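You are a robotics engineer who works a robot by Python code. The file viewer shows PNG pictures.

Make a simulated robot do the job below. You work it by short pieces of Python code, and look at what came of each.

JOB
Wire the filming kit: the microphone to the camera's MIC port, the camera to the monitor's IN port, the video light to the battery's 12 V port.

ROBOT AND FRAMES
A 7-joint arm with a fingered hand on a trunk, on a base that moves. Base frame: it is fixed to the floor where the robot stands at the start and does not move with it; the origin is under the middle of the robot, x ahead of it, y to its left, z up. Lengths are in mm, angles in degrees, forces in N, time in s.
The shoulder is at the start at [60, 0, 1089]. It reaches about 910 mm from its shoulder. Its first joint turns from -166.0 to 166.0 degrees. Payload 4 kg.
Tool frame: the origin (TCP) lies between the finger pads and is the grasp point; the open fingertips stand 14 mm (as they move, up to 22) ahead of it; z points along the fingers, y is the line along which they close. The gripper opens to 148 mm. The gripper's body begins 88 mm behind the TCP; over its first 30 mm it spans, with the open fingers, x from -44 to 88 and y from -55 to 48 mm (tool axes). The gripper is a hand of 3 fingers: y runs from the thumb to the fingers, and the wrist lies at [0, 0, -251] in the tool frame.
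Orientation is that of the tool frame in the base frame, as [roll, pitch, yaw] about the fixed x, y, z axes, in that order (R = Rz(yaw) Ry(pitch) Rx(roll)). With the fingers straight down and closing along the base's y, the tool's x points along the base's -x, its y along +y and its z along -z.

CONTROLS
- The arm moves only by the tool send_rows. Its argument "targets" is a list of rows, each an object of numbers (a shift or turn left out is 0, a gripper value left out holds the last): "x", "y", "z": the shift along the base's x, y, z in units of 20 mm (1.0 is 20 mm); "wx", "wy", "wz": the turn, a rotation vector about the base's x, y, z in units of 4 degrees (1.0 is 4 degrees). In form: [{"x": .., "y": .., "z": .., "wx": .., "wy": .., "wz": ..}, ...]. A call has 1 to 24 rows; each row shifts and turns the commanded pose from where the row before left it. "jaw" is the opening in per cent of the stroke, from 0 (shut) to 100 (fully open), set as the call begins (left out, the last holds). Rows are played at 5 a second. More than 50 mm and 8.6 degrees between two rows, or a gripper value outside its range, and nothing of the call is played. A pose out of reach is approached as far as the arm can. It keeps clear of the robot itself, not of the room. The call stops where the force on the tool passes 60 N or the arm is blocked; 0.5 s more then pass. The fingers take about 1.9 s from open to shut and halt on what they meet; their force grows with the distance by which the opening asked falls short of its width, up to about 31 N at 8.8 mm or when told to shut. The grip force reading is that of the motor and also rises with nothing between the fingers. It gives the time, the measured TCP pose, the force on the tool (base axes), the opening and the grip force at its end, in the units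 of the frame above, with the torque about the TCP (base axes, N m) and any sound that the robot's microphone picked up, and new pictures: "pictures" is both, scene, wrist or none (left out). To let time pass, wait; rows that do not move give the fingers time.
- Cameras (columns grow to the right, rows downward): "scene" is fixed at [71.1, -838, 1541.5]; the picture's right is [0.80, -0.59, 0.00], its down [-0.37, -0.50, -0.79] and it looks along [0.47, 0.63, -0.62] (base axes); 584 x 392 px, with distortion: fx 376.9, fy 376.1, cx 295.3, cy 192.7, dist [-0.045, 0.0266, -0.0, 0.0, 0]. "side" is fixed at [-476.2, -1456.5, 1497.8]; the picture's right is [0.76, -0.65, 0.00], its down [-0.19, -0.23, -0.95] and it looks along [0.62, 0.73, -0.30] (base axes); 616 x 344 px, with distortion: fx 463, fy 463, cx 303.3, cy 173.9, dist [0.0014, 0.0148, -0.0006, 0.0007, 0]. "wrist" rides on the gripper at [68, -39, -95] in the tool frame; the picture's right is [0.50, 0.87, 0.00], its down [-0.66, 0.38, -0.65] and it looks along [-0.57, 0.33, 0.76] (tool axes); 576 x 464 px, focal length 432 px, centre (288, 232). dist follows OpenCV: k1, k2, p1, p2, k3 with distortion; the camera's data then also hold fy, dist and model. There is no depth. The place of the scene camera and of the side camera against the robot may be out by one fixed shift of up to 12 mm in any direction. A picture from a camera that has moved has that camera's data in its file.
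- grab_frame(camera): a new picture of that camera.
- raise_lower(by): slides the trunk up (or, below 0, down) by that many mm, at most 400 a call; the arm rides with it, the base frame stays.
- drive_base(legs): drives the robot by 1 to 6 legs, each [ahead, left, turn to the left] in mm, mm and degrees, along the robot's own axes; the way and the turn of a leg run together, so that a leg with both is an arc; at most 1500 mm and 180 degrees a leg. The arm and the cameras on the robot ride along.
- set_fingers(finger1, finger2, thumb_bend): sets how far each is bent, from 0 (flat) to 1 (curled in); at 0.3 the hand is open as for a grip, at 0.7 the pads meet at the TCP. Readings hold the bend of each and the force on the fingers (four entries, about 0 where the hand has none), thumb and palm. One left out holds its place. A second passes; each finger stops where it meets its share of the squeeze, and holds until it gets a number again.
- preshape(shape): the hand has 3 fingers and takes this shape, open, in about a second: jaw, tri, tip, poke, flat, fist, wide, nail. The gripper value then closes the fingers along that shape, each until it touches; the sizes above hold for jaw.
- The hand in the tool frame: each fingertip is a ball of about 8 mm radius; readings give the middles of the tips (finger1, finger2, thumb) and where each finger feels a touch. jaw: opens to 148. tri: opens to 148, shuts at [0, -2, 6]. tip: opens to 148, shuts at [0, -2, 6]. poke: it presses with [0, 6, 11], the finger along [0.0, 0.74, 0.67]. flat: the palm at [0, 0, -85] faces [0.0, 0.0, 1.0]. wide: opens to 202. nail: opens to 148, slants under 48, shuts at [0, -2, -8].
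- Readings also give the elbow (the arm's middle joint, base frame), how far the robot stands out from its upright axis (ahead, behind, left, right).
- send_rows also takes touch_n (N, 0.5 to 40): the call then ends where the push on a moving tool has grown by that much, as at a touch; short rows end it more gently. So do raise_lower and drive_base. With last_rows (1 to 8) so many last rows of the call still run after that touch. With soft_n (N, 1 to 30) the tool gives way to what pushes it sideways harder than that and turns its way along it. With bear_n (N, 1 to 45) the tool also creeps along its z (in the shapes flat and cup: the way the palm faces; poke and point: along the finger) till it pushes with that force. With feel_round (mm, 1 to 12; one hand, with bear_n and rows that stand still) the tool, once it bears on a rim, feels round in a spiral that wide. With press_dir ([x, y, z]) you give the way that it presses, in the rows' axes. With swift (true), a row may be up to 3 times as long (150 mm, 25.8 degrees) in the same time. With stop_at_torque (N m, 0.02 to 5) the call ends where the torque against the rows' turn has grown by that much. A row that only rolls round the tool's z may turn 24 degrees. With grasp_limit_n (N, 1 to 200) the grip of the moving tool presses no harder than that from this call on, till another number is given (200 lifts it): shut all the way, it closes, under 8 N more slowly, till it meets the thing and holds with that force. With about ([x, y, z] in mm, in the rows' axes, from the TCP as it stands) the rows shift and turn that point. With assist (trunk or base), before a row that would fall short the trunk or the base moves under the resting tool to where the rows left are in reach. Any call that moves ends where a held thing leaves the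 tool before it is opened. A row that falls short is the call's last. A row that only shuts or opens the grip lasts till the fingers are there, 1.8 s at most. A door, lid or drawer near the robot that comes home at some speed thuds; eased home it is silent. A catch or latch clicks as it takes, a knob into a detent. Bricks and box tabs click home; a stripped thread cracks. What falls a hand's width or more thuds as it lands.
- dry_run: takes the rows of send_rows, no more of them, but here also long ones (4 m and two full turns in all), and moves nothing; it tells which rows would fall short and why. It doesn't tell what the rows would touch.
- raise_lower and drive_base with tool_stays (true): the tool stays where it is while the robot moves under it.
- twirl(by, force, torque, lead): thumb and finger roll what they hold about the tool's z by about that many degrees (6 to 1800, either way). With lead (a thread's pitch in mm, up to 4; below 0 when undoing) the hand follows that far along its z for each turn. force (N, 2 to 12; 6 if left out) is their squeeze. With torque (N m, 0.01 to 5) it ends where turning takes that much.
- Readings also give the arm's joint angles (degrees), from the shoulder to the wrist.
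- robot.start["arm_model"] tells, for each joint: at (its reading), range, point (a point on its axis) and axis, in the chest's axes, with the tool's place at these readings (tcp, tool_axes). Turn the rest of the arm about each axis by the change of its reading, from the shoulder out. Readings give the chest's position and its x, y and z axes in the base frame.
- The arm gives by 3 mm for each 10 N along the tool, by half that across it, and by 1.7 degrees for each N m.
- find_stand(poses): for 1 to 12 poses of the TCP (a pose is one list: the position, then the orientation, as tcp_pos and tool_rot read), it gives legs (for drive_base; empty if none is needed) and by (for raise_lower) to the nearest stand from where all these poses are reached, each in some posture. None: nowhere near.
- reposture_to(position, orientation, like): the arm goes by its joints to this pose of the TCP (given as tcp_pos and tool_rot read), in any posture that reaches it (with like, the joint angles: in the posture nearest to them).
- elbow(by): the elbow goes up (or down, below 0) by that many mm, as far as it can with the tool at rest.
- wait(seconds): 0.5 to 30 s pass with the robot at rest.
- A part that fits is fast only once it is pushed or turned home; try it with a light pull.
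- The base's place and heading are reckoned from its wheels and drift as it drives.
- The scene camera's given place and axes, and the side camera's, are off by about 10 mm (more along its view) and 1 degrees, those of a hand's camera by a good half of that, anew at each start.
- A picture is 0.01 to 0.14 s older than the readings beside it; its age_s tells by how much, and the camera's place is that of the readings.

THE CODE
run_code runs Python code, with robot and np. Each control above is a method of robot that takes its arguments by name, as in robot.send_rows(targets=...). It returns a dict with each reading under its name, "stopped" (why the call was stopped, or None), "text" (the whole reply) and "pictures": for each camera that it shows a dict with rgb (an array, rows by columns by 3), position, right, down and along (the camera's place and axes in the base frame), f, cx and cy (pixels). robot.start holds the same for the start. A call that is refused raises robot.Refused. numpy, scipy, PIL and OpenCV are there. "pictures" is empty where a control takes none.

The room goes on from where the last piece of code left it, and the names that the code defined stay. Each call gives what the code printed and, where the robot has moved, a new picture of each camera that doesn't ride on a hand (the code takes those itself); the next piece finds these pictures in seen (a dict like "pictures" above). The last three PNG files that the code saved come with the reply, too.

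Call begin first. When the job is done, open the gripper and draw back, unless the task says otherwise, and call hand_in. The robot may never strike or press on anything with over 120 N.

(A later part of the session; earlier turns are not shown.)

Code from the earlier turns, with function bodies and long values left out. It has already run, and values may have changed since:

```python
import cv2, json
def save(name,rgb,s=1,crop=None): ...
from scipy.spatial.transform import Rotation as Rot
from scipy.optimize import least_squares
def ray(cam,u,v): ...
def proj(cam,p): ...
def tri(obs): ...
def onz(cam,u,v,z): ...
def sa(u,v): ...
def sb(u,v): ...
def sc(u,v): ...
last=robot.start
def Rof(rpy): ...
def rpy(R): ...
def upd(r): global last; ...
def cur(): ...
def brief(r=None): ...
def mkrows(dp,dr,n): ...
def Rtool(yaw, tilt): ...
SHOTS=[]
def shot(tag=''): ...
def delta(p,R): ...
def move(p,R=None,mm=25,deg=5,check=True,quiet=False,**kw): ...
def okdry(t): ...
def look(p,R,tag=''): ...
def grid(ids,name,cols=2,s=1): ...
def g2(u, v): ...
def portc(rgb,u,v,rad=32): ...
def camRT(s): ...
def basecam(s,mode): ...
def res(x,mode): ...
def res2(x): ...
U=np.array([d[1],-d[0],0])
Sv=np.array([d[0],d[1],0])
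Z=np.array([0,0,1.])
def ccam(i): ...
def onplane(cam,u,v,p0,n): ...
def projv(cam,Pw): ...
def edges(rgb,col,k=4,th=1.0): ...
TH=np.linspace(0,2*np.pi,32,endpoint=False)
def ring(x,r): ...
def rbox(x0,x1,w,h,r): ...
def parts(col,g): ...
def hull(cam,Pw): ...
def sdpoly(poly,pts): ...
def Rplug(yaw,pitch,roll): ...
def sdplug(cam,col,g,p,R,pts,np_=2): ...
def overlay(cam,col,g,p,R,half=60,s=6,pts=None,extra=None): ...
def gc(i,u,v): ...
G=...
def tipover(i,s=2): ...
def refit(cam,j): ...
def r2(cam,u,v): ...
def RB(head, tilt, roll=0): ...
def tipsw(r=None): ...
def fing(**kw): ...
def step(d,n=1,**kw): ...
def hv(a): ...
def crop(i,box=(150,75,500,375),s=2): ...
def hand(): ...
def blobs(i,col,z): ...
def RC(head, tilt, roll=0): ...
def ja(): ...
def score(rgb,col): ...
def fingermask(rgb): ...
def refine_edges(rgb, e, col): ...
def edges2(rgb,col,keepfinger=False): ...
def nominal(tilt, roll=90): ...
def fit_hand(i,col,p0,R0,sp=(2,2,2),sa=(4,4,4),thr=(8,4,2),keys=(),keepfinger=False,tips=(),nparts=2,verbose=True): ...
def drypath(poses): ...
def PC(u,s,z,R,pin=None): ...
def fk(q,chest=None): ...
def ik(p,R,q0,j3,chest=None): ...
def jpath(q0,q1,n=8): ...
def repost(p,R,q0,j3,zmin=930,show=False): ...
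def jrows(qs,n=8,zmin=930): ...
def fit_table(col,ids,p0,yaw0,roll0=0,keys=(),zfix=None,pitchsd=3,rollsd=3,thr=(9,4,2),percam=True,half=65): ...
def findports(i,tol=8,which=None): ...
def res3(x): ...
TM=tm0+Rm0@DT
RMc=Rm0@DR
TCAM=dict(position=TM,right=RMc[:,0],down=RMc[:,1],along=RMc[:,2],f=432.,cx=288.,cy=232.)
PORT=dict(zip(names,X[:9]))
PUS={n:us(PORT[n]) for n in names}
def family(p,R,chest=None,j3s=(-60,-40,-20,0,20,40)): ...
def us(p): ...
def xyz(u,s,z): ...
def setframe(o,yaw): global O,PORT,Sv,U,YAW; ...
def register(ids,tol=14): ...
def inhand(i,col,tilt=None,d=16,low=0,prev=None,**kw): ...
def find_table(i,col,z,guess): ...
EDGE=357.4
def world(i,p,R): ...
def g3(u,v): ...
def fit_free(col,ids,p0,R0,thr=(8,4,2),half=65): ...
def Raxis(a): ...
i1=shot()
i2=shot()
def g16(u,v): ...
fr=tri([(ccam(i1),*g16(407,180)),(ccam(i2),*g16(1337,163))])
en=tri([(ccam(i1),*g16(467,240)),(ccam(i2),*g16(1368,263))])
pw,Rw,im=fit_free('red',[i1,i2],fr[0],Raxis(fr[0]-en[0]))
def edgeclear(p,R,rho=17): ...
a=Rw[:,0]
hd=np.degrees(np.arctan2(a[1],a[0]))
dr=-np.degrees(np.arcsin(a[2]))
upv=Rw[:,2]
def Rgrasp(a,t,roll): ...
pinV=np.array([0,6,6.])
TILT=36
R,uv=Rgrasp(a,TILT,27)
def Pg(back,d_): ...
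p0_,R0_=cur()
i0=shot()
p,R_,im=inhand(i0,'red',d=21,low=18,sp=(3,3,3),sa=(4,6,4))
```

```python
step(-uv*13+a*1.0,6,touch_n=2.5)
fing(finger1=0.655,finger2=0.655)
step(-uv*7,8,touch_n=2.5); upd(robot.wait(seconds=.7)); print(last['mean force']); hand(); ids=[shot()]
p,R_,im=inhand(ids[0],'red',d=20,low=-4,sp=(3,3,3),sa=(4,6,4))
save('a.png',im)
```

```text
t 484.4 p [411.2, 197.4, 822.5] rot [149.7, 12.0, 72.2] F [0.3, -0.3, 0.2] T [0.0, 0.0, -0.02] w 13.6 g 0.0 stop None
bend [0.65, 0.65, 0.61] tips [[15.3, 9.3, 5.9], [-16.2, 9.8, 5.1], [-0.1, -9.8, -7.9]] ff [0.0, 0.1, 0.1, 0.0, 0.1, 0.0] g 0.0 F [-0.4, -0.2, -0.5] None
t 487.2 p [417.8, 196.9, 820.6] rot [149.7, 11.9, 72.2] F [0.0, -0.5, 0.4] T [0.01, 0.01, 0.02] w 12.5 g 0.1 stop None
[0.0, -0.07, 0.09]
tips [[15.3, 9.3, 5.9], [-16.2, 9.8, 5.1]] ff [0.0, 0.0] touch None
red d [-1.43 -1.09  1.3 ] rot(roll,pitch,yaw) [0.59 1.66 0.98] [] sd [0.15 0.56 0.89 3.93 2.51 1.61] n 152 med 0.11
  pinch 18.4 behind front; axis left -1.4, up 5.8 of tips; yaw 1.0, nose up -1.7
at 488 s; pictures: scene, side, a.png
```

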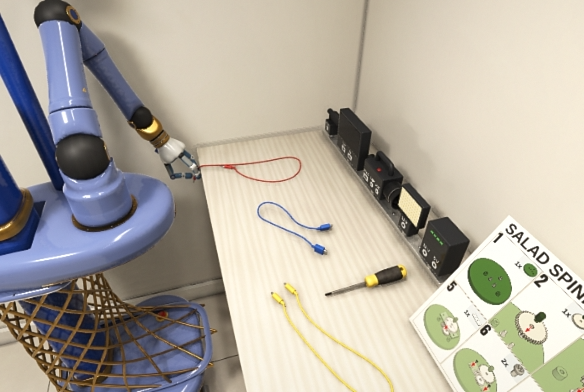

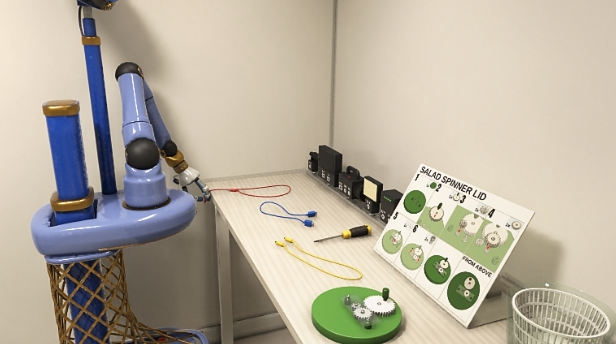

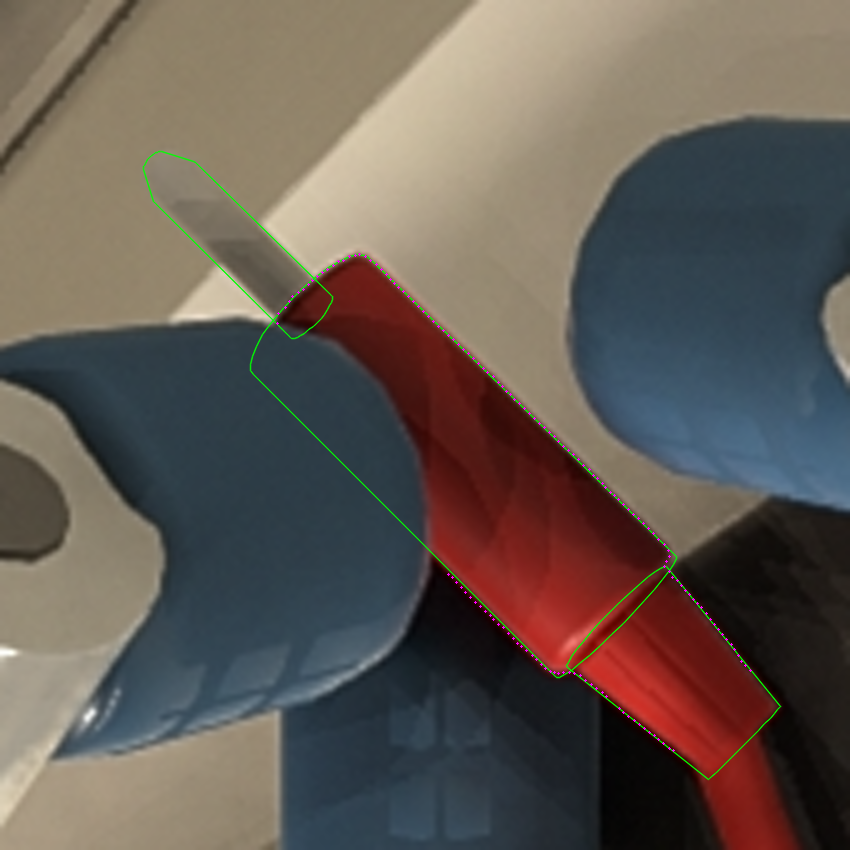

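```python
step(-a*2,2); ids=[]
def hand():
    print('tips',last['fingertips'],'ff',last['finger forces'],'touch',last.get('touch'))
for b in (0.675,0.69,0.7):
    upd(robot.set_fingers(finger1=b,finger2=b)); upd(robot.wait(seconds=.8)); hand(); ids.append(shot())
    p,R_,im=inhand(ids[-1],'red',d=19,low=-6,sp=(3,3,3),sa=(4,6,4))
    if min(last['finger forces'][:2])>6: break
save('a.png',np.hstack([crop(i,(190,110,390,310),3) for i in ids]))
```

```text
t 488.5 p [418.8, 197.3, 820.9] rot [149.7, 12.0, 72.2] F [0.1, -0.4, 0.4] T [-0.01, 0.01, 0.0] w 12.5 g 0.0 stop None
tips [[12.8, 7.1, 6.7], [-11.8, 7.3, 6.2], [-0.1, -9.8, -7.9]] ff [0.1, 0.1, 0.1, 0.1, 0.0, 0.0] touch None
red d [-0.81 -0.86 -0.55] rot(roll,pitch,yaw) [ 0.73  1.29 -0.34] [] sd [0.16 0.54 0.85 3.91 2.48 1.6 ] n 133 med 0.14
  pinch 18.1 behind front; axis left -0.8, up 5.9 of tips; yaw -0.3, nose up -1.3
tips [[4.9, 5.9, 3.2], [-6.1, 6.8, 4.4], [0.0, -10.1, -8.2]] ff [3.6, 3.0, 0.0, 0.1, 3.4, 0.0] touch [[1.4, 3.4, 1.7], [-1.8, 3.5, 2.0], [-0.5, -4.5, -4.9]]
red d [-0.11 -1.96 -4.12] rot(roll,pitch,yaw) [-0.71 23.49 -4.76] [] sd [0.4  0.47 0.81 3.74 1.93 1.76] n 115 med 0.14
  pinch 16.7 behind front; axis left -0.6, up 8.5 of tips; yaw -5.2, nose up -23.4
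tips [[6.9, 6.8, 5.1], [-7.5, -0.8, 7.2], [-0.1, -11.4, -7.2]] ff [1.9, 2.6, 0.0, 0.1, 2.2, 0.0] touch [[3.5, 2.5, 0.9], [-1.7, -1.7, 4.1], [1.2, -7.3, -1.7]]
red d [-2.58 -6.06 -4.76] rot(roll,pitch,yaw) [ -0.1   19.15 -15.46] [] sd [0.15 0.3  0.42 3.29 1.79 1.58] n 163 med 0.15
  pinch 16.1 behind front; axis left -1.8, up 6.5 of tips; yaw -16.1, nose up -18.9
at 494 s; pictures: scene, side, a.png
```

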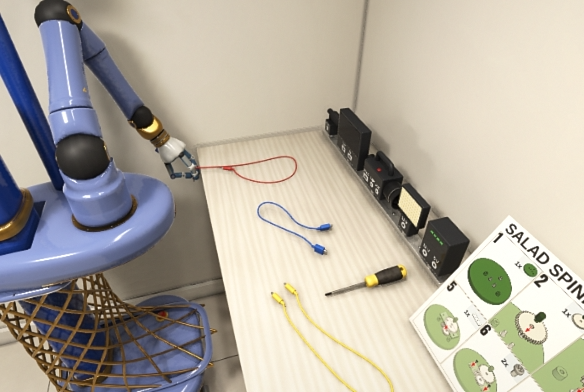

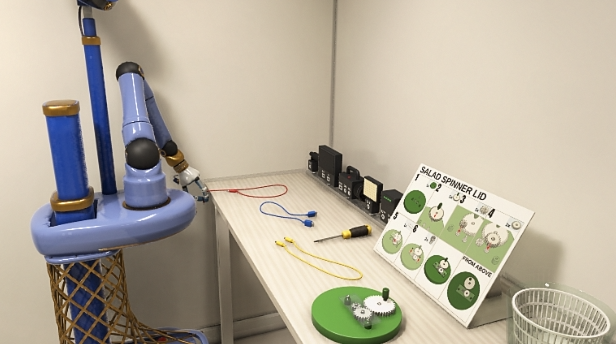

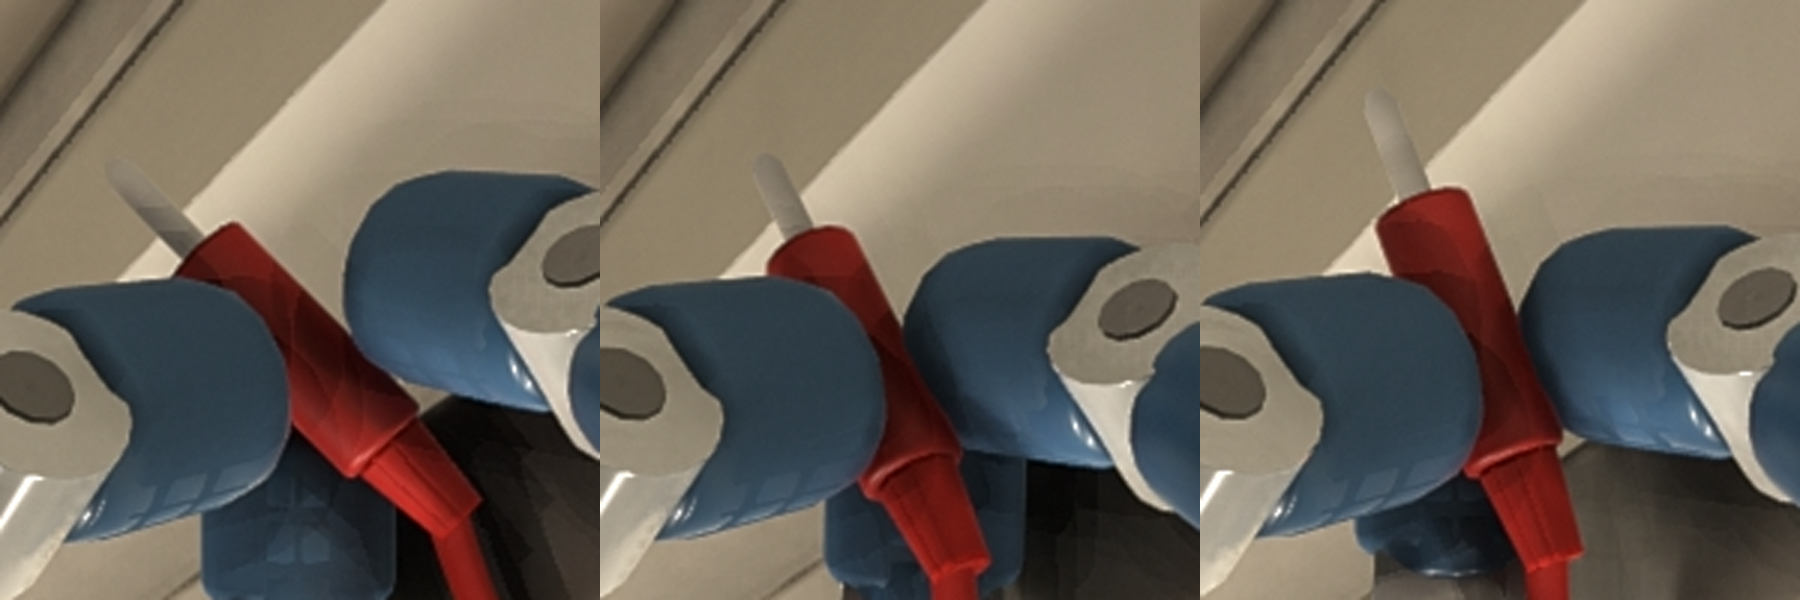

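```python
TILT=55
prev=(p,R_)
step([0,0,40]-U*3,8); hand(); ids=[shot()]
step([0,0,40],8); ja(); 
p0_,R0_=cur(); move(xyz(420,310,905),RC(160,0),mm=10,deg=3); ja(); upd(robot.wait(seconds=1)); hand(); ids.append(shot())
for i in ids: p,R_,im=inhand(i,'red',prev=prev,sp=(3,3,3),sa=(4,6,6),thr=(12,8,4,2))
save('a.png',np.hstack([crop(i,(150,75,450,350),3) for i in ids]))
```

```text
t 495.8 p [414.9, 197.4, 861.8] rot [149.7, 11.9, 72.2] F [0.4, 1.3, -1.1] T [-0.01, 0.0, -0.03] w 7.3 g 2.9 stop None
tips [[6.9, 6.8, 5.1], [-7.5, -0.8, 7.2], [-0.1, -11.4, -7.2]] ff [1.9, 2.4, 0.1, 0.1, 2.3, 0.0] touch [[2.7, 2.0, 0.8], [-1.9, -2.4, 4.1], [1.8, -6.2, -1.8]]
t 497.7 p [414.3, 197.8, 902.1] rot [149.7, 11.9, 72.2] F [0.6, 0.2, -0.3] T [0.02, 0.05, 0.08] w 7.3 g 3.5 stop None
J [-92.1, 20.1, -24.7, 138.1, -50.2, 32.0, 109.6] elbow [ 106.16  229.44 1394.3 ]
t 500.4 p [498.7, 155.5, 905.8] rot [180.0, -0.2, 70.1] F [0.1, 0.3, -0.5] T [0.01, 0.0, -0.02] w 7.3 g 3.3 stop None
J [-37.2, 23.1, -2.6, 117.8, 1.7, 38.9, 34.5] elbow [ 226.9   177.75 1383.7 ]
tips [[6.9, 6.8, 5.1], [-7.2, -1.1, 6.9], [-0.1, -11.4, -7.2]] ff [1.9, 2.2, 0.1, 0.1, 2.1, 0.1] touch [[4.4, 2.2, 1.2], [-2.5, -2.6, 3.7], [0.7, -5.5, -2.2]]
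red d [ 0.12 -0.1  -0.06] rot(roll,pitch,yaw) [-0.27 -0.89 -1.1 ] [] sd [0.19 0.38 0.44 3.29 1.92 1.71] n 166 med 0.14
  pinch 16.4 behind front; axis left -1.6, up 6.4 of tips; yaw -16.3, nose up 0.3
red d [-0.16 -0.92  0.68] rot(roll,pitch,yaw) [ 1.22 -1.5  -1.52] [] sd [0.2  0.38 0.43 3.75 1.9  1.62] n 158 med 0.14
  pinch 16.2 behind front; axis left -2.1, up 6.7 of tips; yaw -16.8, nose up 0.8
at 502 s; pictures: scene, side, a.png
```

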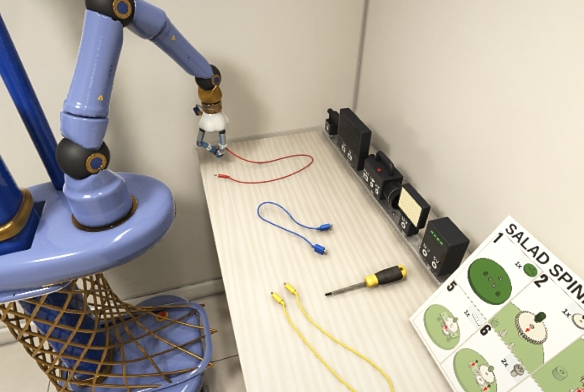

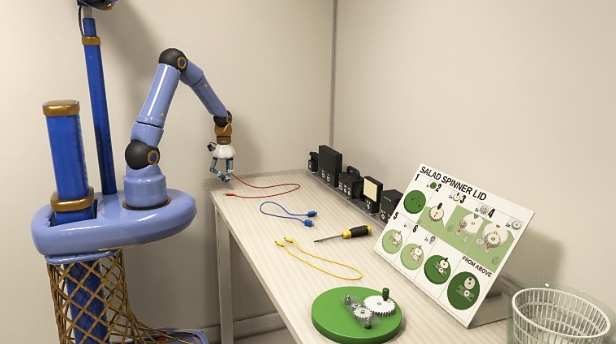

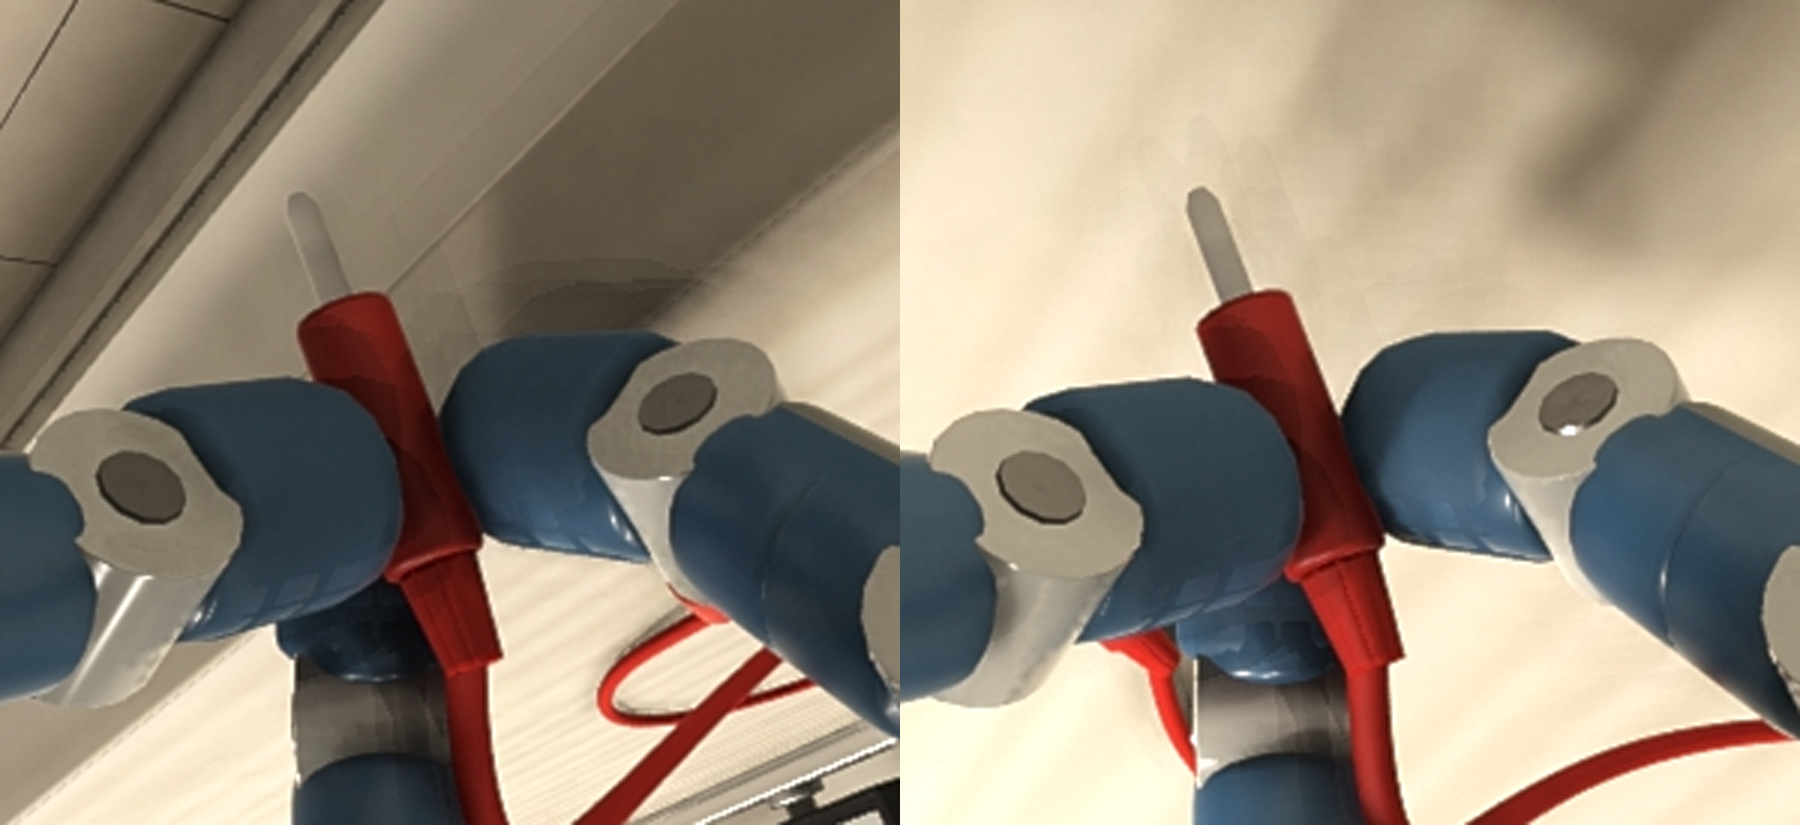

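```python
def handpts(thumb='nail'):
    pts=[]
    for k,sg in enumerate((1,-1)):
        rad=np.array([sg*.866,.5,0]); t=np.array(last['fingertips'][k])
        pts+=[(t,9,'f%d tip'%k),(t+12*rad+[0,0,-19],11,'f%d dj'%k),(t+31*rad+[0,0,-46],13,'f%d kn'%k),(38*rad+[0,0,-85],13,'f%d base'%k)]
    if thumb=='nail': pts+=[(np.array([0,-10,-8.]),9,'th tip'),(np.array([0,-27,-22.]),11,'th dj'),(np.array([0,-52,-42.]),13,'th kn')]
    else: pts+=[(np.array([0,28,-38.]),9,'th tip'),(np.array([0,8,-33.]),11,'th dj'),(np.array([0,-25,-42.]),13,'th kn')]
    pts+=[(np.array([48*np.cos(a)*.92,48*np.sin(a),z]),0,'palm') for a in TH[::2] for z in(-85,-136)]
    pts+=[(np.array([72,-40,-102.]),22,'cam'),(np.array([0,0,-251.]),45,'wrist')]
    return pts
def clear(p,R,thumb='nail'):
    H=[(us(p+R@q),r,n) for q,r,n in handpts(thumb)]
    a=min((825.4-w[0]-r,n) for w,r,n in H if w[2]-r<1020); b=min((w[2]-r-851,n) for w,r,n in H); c=min((461-w[1]-r,n) for w,r,n in H)
    return 'face %.0f %s, table %.0f %s, wall %.0f %s'%(*a,*b,*c)
def Rins(at,roll):
    # tool rotation that puts tool vector at along U ; roll 0 = wrist straight above the axis, + = wrist to the right
    at=at/np.linalg.norm(at); w=np.array([0,0,-1.]); w-=at*(w@at); w/=np.linalg.norm(w)
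    up=np.cos(np.radians(roll))*Z-np.sin(np.radians(roll))*Sv
    return np.c_[U,up,np.cross(U,up)]@np.c_[at,w,np.cross(at,w)].T
ph,Rh=p,R_; print(ph,Rh[:,0])
for ro in (0,20,40,60):
    R=Rins(Rh[:,0],ro); p=PORT['MO']-R@ph; print(ro,clear(p,R),'cam',us(p+R@TM)); family(p,R,None,(-40,-20,0))
```

```text
[  6.64 -11.31  14.1 ] [ 0.29 -0.56  0.78]
0 face 6 f1 tip, table 33 f1 tip, wall 51 wrist cam [ 778.82  320.5  1009.15]
-40 [ -49.   67.  -40.   67.   16.   11. -176.] err 0.0 elbow [ 322.  308. 1194.]
-20 [ -40.   62.  -20.   67.  -48.   14. -128.] err 0.0 elbow [ 344.  270. 1217.]
0 [ -29.   60.    0.   67.  -76.   23. -113.] err 0.0 elbow [ 367.  230. 1224.]
20 face 6 f1 tip, table 31 f0 tip, wall 62 f1 kn cam [778.82 285.83 987.7 ]
-40 [-47.  65. -40.  75. 120.  14.  92.] err 0.0 elbow [ 328.  294. 1207.]
-20 [-36.  59. -20.  75. 155.   6.  42.] err 0.0 elbow [ 350.  250. 1232.]
0 [ -24.   57.    0.   75. -130.    9.  -46.] err 0.0 elbow [ 372.  204. 1240.]
40 face 6 f1 tip, table 27 f0 kn, wall 66 f1 kn cam [778.82 260.58 955.69]
-40 [-44.  66. -40.  80. 143.  32.  84.] err 0.0 elbow [ 341.  283. 1201.]
-20 [-32.  60. -20.  80. 148.  25.  62.] err 0.0 elbow [ 363.  233. 1228.]
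0 [-20.  58.   0.  80. 159.  20.  36.] err 0.0 elbow [ 382.  182. 1236.]
60 face 6 f1 tip, table 12 f0 kn, wall 73 f1 kn cam [778.82 247.81 916.98]
-40 [-41.  70. -40.  81. 155.  50.  90.] err 0.0 elbow [ 357.  275. 1176.]
-20 [-29.  64. -20.  81. 151.  44.  74.] err 0.0 elbow [ 379.  223. 1206.]
0 [-16.  62.   0.  81. 149.  38.  58.] err 0.0 elbow [ 397.  167. 1216.]
at 502 s; pictures: none, as the robot has not moved
```

```python
cp,cR=np.array(last['chest position']),np.array(last['chest axes']).T
for dz in (-100,-200):
  for ro in (25,40):
    R=Rins(Rh[:,0],ro); print(dz,ro); family(PORT['MO']-R@ph,R,(cp+[0,0,dz],cR),(-40,-20,0)); family(PORT['MO']-70*U-R@ph,R,(cp+[0,0,dz],cR),(-20,))
```

```text
-100 25
-40 [-46.  54. -40.  76.  95.  17. 115.] err 0.0 elbow [ 312.  271. 1166.]
-20 [-35.  49. -20.  76.  81.   7. 116.] err 0.0 elbow [ 328.  228. 1185.]
0 [ -23.   47.    0.   76.  -67.    3. -107.] err 0.0 elbow [ 345.  186. 1191.]
-20 [-40.  39. -20.  95. 160.   7.  37.] err 0.0 elbow [ 285.  226. 1228.]
-100 40
-40 [-44.  54. -40.  81. 124.  28.  97.] err 0.0 elbow [ 319.  263. 1164.]
-20 [-32.  49. -20.  81. 127.  19.  81.] err 0.0 elbow [ 335.  216. 1185.]
0 [-20.  47.   0.  81. 141.  11.  54.] err 0.0 elbow [ 350.  171. 1191.]
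-20 [-37.  40. -20.  99. 149.  22.  57.] err 0.0 elbow [ 294.  216. 1227.]
-200 25
-40 [-45.  46. -40.  70.  59.  22. 148.] err 0.0 elbow [ 296.  248. 1103.]
-20 [-34.  42. -20.  70.  28.  16. 168.] err 0.0 elbow [ 307.  211. 1118.]
0 [ -23.   40.    0.   70.  -13.   15. -162.] err 0.0 elbow [ 321.  176. 1122.]
-20 [-40.  30. -20.  89.  20.   7. 174.] err 0.0 elbow [ 255.  200. 1162.]
-200 40
-40 [-43.  45. -40.  76.  96.  25. 122.] err 0.0 elbow [ 299.  239. 1107.]
-20 [-32.  41. -20.  76.  84.  16. 122.] err 0.0 elbow [ 309.  199. 1122.]
0 [-20.  39.   0.  76.  62.   8. 134.] err 0.0 elbow [ 322.  161. 1127.]
-20 [-37.  30. -20.  95. 114.  13.  90.] err 0.0 elbow [ 259.  189. 1164.]
at 502 s; pictures: none, as the robot has not moved
```

```python
def holding(th=0.8): 
    f=last['finger forces']; return f[0]>th and f[1]>th
for (u,s,h) in ((480,320,100),(560,335,40),(630,340,-5)):
    move(xyz(u,s,915),RC(h,0 if h>0 else 15),mm=10,deg=4); ja(); print(last['finger forces']); assert holding()
i=shot(); ph,Rh,im=inhand(i,'red',prev=(ph,Rh),sp=(3,3,3),sa=(4,6,6),thr=(12,8,4,2)); save('a.png',im)
```

```text
t 506.1 p [557.7, 146.1, 914.9] rot [-179.9, 0.3, 9.6] F [0.8, -0.8, -1.0] T [-0.02, -0.02, 0.02] w 7.3 g 3.3 stop None
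J [-44.7, 30.3, -16.3, 104.7, 11.4, 46.7, 83.9] elbow [ 242.62  216.04 1360.5 ]
[1.9, 2.0, 0.1, 0.0, 2.0, 0.0]
t 509.5 p [636.3, 133.3, 914.9] rot [-179.8, -0.2, -49.8] F [-1.2, 0.2, 0.1] T [-0.01, -0.01, -0.01] w 7.3 g 3.4 stop None
J [-47.8, 43.1, -29.0, 85.7, 23.2, 57.0, 133.4] elbow [ 275.62  259.41 1313.5 ]
[2.0, 1.9, 0.0, 0.1, 2.2, 0.0]
t 512.3 p [707.2, 117.9, 915.3] rot [-165.2, 0.1, -95.2] F [0.4, 0.0, 0.3] T [0.01, 0.02, 0.02] w 7.3 g 2.7 stop None
J [-52.7, 48.0, -40.1, 84.4, 36.9, 45.3, 169.1] elbow [ 278.01  281.06 1295.  ]
[1.9, 1.9, 0.0, 0.0, 2.2, 0.1]
red d [ 0.1  -0.16 -0.18] rot(roll,pitch,yaw) [ 0.02  0.2  -0.24] [] sd [0.17 0.36 0.43 3.72 1.85 1.55] n 165 med 0.15
  pinch 16.3 behind front; axis left -2.2, up 6.6 of tips; yaw -17.0, nose up 0.6
at 512 s; pictures: scene, side, a.png
```

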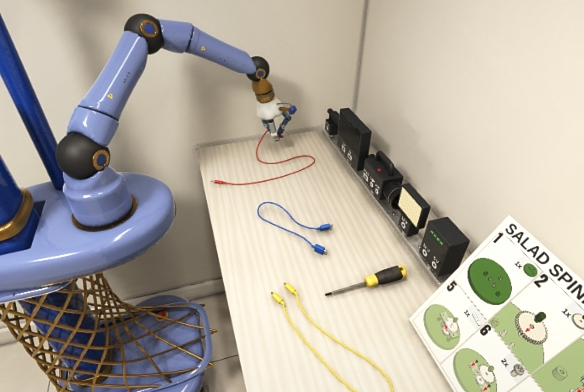

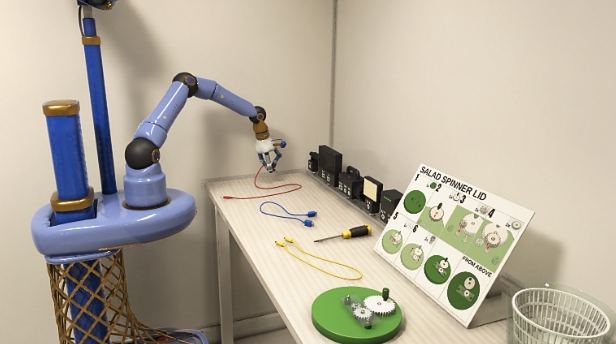

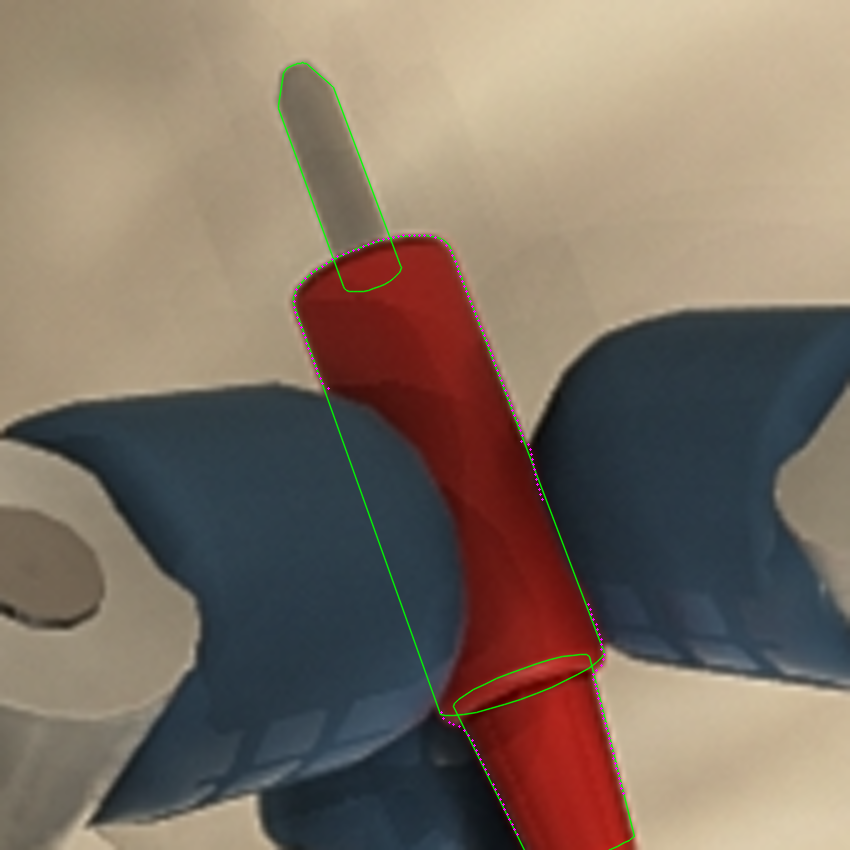

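```python
def Pplug(u,s,z,R): return xyz(u,s,z)-R@ph
R=Rins(Rh[:,0],40)
move(Pplug(700,350,910,R),R,mm=10,deg=3); ja(); hand(); assert holding()
move(Pplug(760,PUS['MO'][1],900.1,R),R,mm=8,touch_n=4); ja(); upd(robot.wait(seconds=.7)); i=shot()
ph,Rh,im=inhand(i,'red',prev=(ph,Rh),sp=(3,3,3),sa=(4,6,6),thr=(8,4,2)); print([(n,d,a_) for n,c,a_,d in findports(i)])
save('a.png',SHOTS[i]['cam']['rgb'],2)
```

```text
t 515.9 p [756.5, 108.4, 908.2] rot [-120.2, 16.8, -91.3] F [-0.5, -0.7, 1.1] T [0.05, -0.03, 0.01] w 6.9 g 2.4 stop None
J [16.0, 58.3, 50.5, 112.3, 17.1, -40.8, 145.3] elbow [ 389.25   26.17 1246.1 ]
tips [[6.9, 6.8, 5.1], [-7.8, -0.5, 5.7], [-0.1, -11.4, -7.2]] ff [1.7, 1.7, 0.0, 0.0, 1.7, 0.1] touch [[4.2, 2.5, 1.4], [-1.6, -1.5, 3.3], [1.8, -5.7, -2.7]]
t 518.8 p [818.4, 106.0, 899.4] rot [-120.2, 16.8, -91.2] F [-0.1, -0.2, -0.7] T [-0.03, 0.0, 0.01] w 6.9 g 2.5 stop None
J [11.0, 63.3, 47.6, 97.2, 19.3, -32.7, 141.2] elbow [ 407.69   49.43 1218.  ]
red d [-0.44 -1.43  0.73] rot(roll,pitch,yaw) [-1.86 -0.75 -0.84] [] sd [0.19 0.36 0.43 3.47 1.88 1.57] n 148 med 0.1
  pinch 16.7 behind front; axis left -3.4, up 6.9 of tips; yaw -17.9, nose up 1.3
[]
at 520 s; pictures: scene, side, a.png
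```

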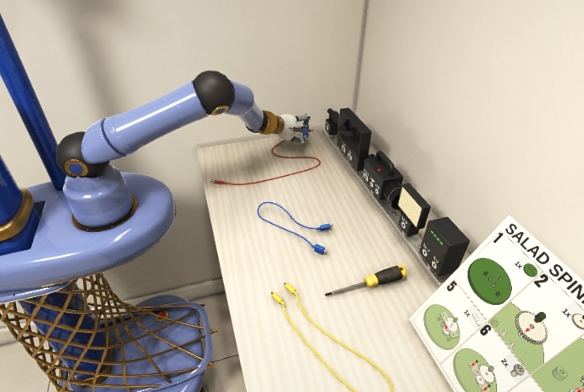

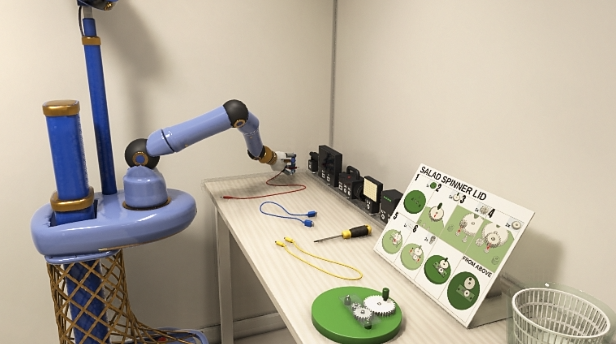

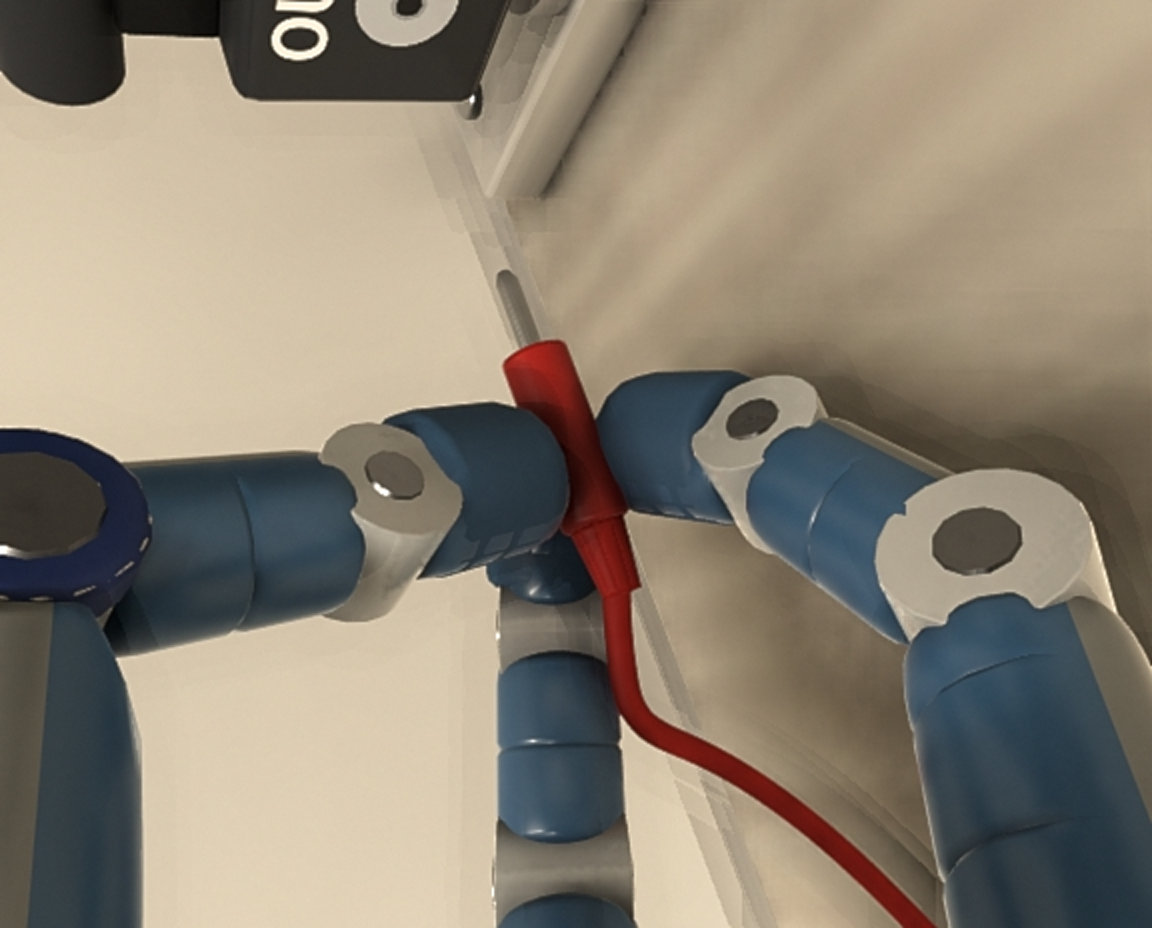

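```python
def toolpose(i):
    c=ccam(i); Rc=np.c_[c['right'],c['down'],c['along']]; R=Rc@RMc.T; return c['position']-R@TM,R
def outline(n):
    if n in('VID','IN','OUT'):
        return np.array([a*14.6*Sv+b*8.9*Z for a,b in [(-1,-1),(1,-1),(1,1),(-1,1)]])
    th=np.linspace(0,2*np.pi,64,endpoint=False); return np.array([9.0*(np.cos(a)*Sv+np.sin(a)*Z) for a in th])
def portfit(i,n,excl=None):
    # port centre in the tool frame, from the outer edge of its white ring
    p,R=toolpose(i); c0=R.T@(PORT[n]-p); ol=outline(n)@R; rgb=SHOTS[i]['cam']['rgb']
    g=cv2.cvtColor(rgb,cv2.COLOR_RGB2GRAY).astype(np.float32); x=np.zeros(3)
    sat=rgb.max(2).astype(np.float32)-rgb.min(2)
    smp=lambda im,q:cv2.remap(im,q[...,0].astype(np.float32),q[...,1].astype(np.float32),cv2.INTER_LINEAR)
    dense=np.vstack([np.linspace(ol[k],ol[(k+1)%len(ol)],22)[2:-2] for k in range(4)]) if len(ol)==4 else ol
    for w in (9,4,3):
        q=projv(TCAM,c0+x+dense); poly=projv(TCAM,c0+x+ol)
        e=1e-2; nn=np.c_[sdpoly(poly,q+[e*50,0])-sdpoly(poly,q-[e*50,0]),sdpoly(poly,q+[0,e*50])-sdpoly(poly,q-[0,e*50])]; nn/=np.linalg.norm(nn,axis=1)[:,None]
        t=np.linspace(-w,w,8*w+1); Q=q[:,None]+t[None,:,None]*nn[:,None]; pr=smp(g,Q); gr=-np.gradient(pr,axis=1)
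        k=gr.argmax(1); pts_=[]
        for j in range(len(q)):
            lo,hi=max(k[j]-6,0),min(k[j]+6,len(t)-1)
            if pr[j,lo]-pr[j,hi]>55 and pr[j,hi]<100 and smp(sat,Q[j:j+1,lo:hi+1]).max()<38 and 3<q[j,1]<460:
                ww=np.clip(gr[j,lo:hi+1],0,None); pts_.append(q[j]+nn[j]*(ww@t[lo:hi+1])/ww.sum())
        pts_=np.array(pts_)
        so=least_squares(lambda x:np.r_[(sdpoly(projv(TCAM,c0+x+ol),pts_)+0.1)/.7,x/.6],x,loss='soft_l1',f_scale=1.5 if w>3 else 1); x=so.x
    return c0+x,R,x,pts_
def aim(i,n,col,show=True,fit=True,**kw):
    global ph,Rh
    if fit: ph,Rh,_=inhand(i,col,prev=(ph,Rh),sp=(2,2,2),sa=(4,3,3),thr=(8,4,2),**kw)
    c,R,dx,pts_=portfit(i,n); tip=ph+Rh[:,0]*G[col]['pl']; B=np.array([U,Sv,Z])
    d=B@R@(c-tip); ax=B@R@Rh[:,0]; los=B@R@((tip-TM)/np.linalg.norm(tip-TM))
    o,dd=ray(TCAM,*projv(TCAM,tip)[0]); hit=o+dd*((c-o)@(R.T@U))/(dd@(R.T@U))
    print('port-tip (u,s,z)',d,'| axis left %.1f up %.1f'%(np.degrees(ax[1]),np.degrees(ax[2])),'| los',los,'| port corr',B@R@dx,len(pts_),'| if touching: port-tip',B@R@(c-hit))
    cam=dict(TCAM,rgb=SHOTS[i]['cam']['rgb']); ol=outline(n)@R
    im=overlay(cam,col,G[col],ph,Rh,half=110,s=4,pts=pts_,extra=[c+ol,c+ol*.22])
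    return d,im
R=Rins(Rh[:,0],40)
move(Pplug(825.4-28,PUS['MO'][1],900.1,R),R,mm=6,touch_n=3); upd(robot.wait(seconds=.7)); i=shot(); hand()
d,im=aim(i,'MO','red'); save('a.png',im)
```

```text
t 521.6 p [856.0, 91.9, 899.4] rot [-121.2, 16.4, -90.0] F [-0.1, -0.2, 0.9] T [0.0, 0.01, 0.0] w 6.9 g 2.9 stop None
tips [[6.9, 6.8, 5.1], [-7.8, -0.5, 5.7], [-0.1, -11.4, -7.2]] ff [1.7, 1.6, 0.0, 0.1, 1.8, 0.1] touch [[4.7, 3.3, 2.0], [-0.6, -1.8, 3.2], [1.7, -6.7, -2.3]]
red d [ 0.08  0.01 -0.05] rot(roll,pitch,yaw) [-0.04 -0.46 -0.26] [] sd [0.17 0.35 0.39 3.7  1.49 1.32] n 147 med 0.09
  pinch 16.8 behind front; axis left -3.3, up 6.7 of tips; yaw -18.2, nose up 1.8
port-tip (u,s,z) [14.06  1.91 -1.75] | axis left 0.0 up 0.1 | los [ 0.44  0.78 -0.45] | port corr [ 2.19  2.   -1.01] 64 | if touching: port-tip [ -0.   -23.21  12.59]
at 522 s; pictures: scene, side, a.png
```

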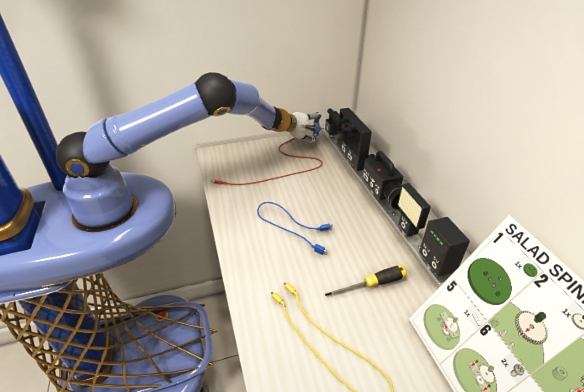

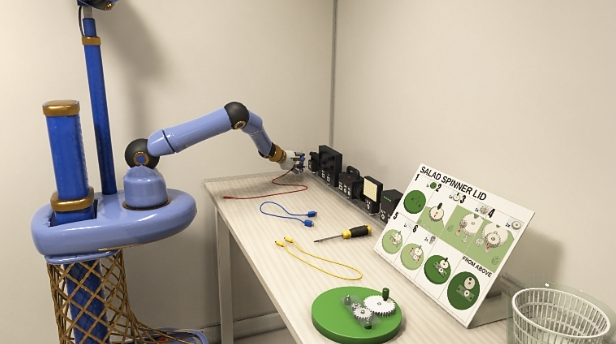

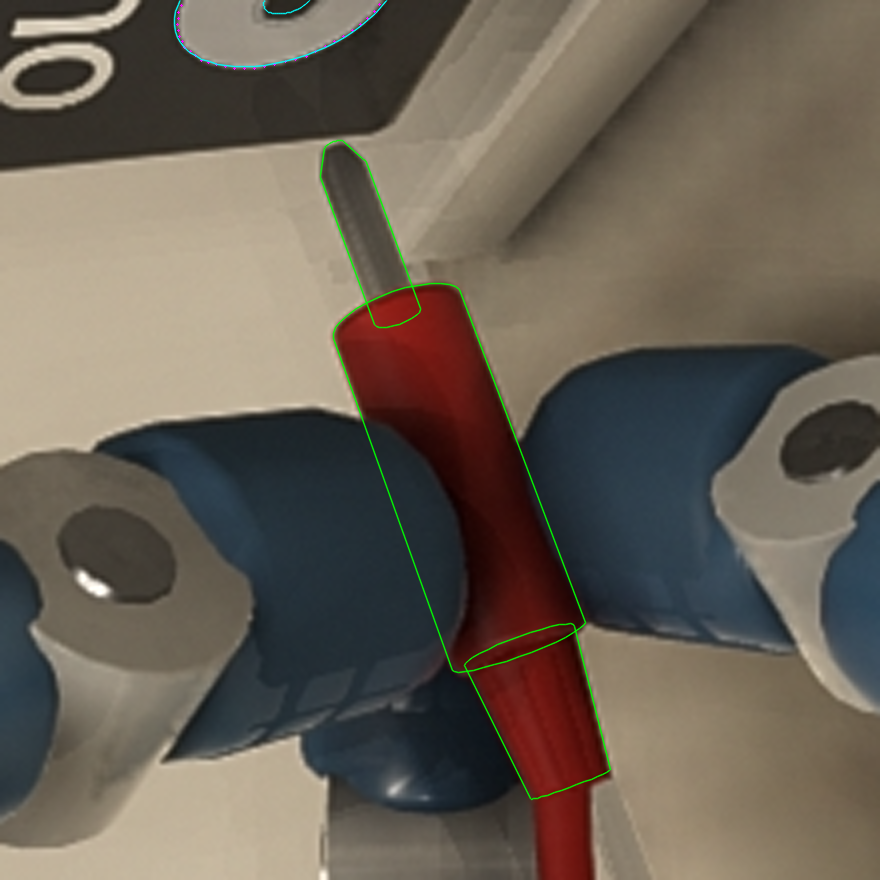

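```python
import inspect
def portfit(i,n):
    p,R=toolpose(i); c0=R.T@(PORT[n]-p); ol=outline(n)@R; rgb=SHOTS[i]['cam']['rgb']
    g=cv2.cvtColor(rgb,cv2.COLOR_RGB2GRAY).astype(np.float32); x=np.array([0,0,0,.985])
    sat=rgb.max(2).astype(np.float32)-rgb.min(2)
    smp=lambda im,q:cv2.remap(im,q[...,0].astype(np.float32),q[...,1].astype(np.float32),cv2.INTER_LINEAR)
    dense=np.vstack([np.linspace(ol[k],ol[(k+1)%len(ol)],22)[2:-2] for k in range(4)]) if len(ol)==4 else ol
    for w in (9,4,3):
        q=projv(TCAM,c0+x[:3]+dense*x[3]); poly=projv(TCAM,c0+x[:3]+ol*x[3])
        nn=np.c_[sdpoly(poly,q+[.5,0])-sdpoly(poly,q-[.5,0]),sdpoly(poly,q+[0,.5])-sdpoly(poly,q-[0,.5])]; nn/=np.linalg.norm(nn,axis=1)[:,None]
        t=np.linspace(-w,w,8*w+1); Q=q[:,None]+t[None,:,None]*nn[:,None]; pr=smp(g,Q); gr=-np.gradient(pr,axis=1)
        k=gr.argmax(1); pts_=[]
        for j in range(len(q)):
            lo,hi=max(k[j]-6,0),min(k[j]+6,len(t)-1)
            if pr[j,lo]-pr[j,hi]>45 and pr[j,hi]<100 and smp(sat,Q[j:j+1,lo:hi+1]).max()<38 and 3<q[j,1]<460:
                ww=np.clip(gr[j,lo:hi+1],0,None); pts_.append(q[j]+nn[j]*(ww@t[lo:hi+1])/ww.sum())
        pts_=np.array(pts_)
        def f(x):
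            r=sdpoly(projv(TCAM,c0+x[:3]+ol*x[3]),pts_); r=np.sign(r)*np.sqrt(2*(np.sqrt(1+(r/.7)**2)-1))*.7
            return np.r_[r/.7,x[:3]/.6,(x[3]-.985)/.02]
        x=least_squares(f,x).x
    print('ring scale %.3f'%x[3],end=' ')
    return c0+x[:3],R,x[:3],pts_
d,im=aim(i,'MO','red')
step((d[0]-4)*U+d[1]*Sv+d[2]*Z,5,touch_n=2); upd(robot.wait(seconds=.7)); i=shot(); hand()
d,im=aim(i,'MO','red'); save('a.png',im)
```

```text
red d [ 0.   -0.02  0.02] rot(roll,pitch,yaw) [ 0.   -0.15 -0.13] [] sd [0.17 0.36 0.4  3.59 1.48 1.29] n 147 med 0.09
  pinch 16.9 behind front; axis left -3.3, up 6.7 of tips; yaw -18.3, nose up 1.9
ring scale 0.969 port-tip (u,s,z) [12.55 -0.21 -0.52] | axis left -0.1 up 0.2 | los [ 0.44  0.78 -0.45] | port corr [ 0.69 -0.18  0.26] 64 | if touching: port-tip [  0.   -22.63  12.28]
t 523.7 p [863.8, 89.2, 899.2] rot [-121.1, 16.4, -89.9] F [-0.1, 0.3, 0.0] T [0.02, 0.0, 0.01] w 6.9 g 1.9 stop None
tips [[6.9, 6.8, 5.1], [-7.8, -0.5, 5.7], [-0.1, -11.4, -7.2]] ff [1.8, 1.6, 0.1, 0.0, 1.7, 0.0] touch [[4.1, 2.9, 1.2], [-0.3, -2.0, 2.5], [1.7, -5.9, -1.9]]
red d [-0.04 -0.1   0.1 ] rot(roll,pitch,yaw) [ 0.01 -0.1  -0.13] [] sd [0.17 0.26 0.28 3.55 0.43 0.35] n 150 med 0.1
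  pinch 16.9 behind front; axis left -3.3, up 6.8 of tips; yaw -18.4, nose up 2.0
ring scale 0.968 port-tip (u,s,z) [3.89 1.15 0.06] | axis left -0.3 up 0.3 | los [ 0.44  0.78 -0.45] | port corr [0.37 0.18 0.44] 64 | if touching: port-tip [-0.   -5.78  4.01]
at 524 s; pictures: scene, side, a.png
```

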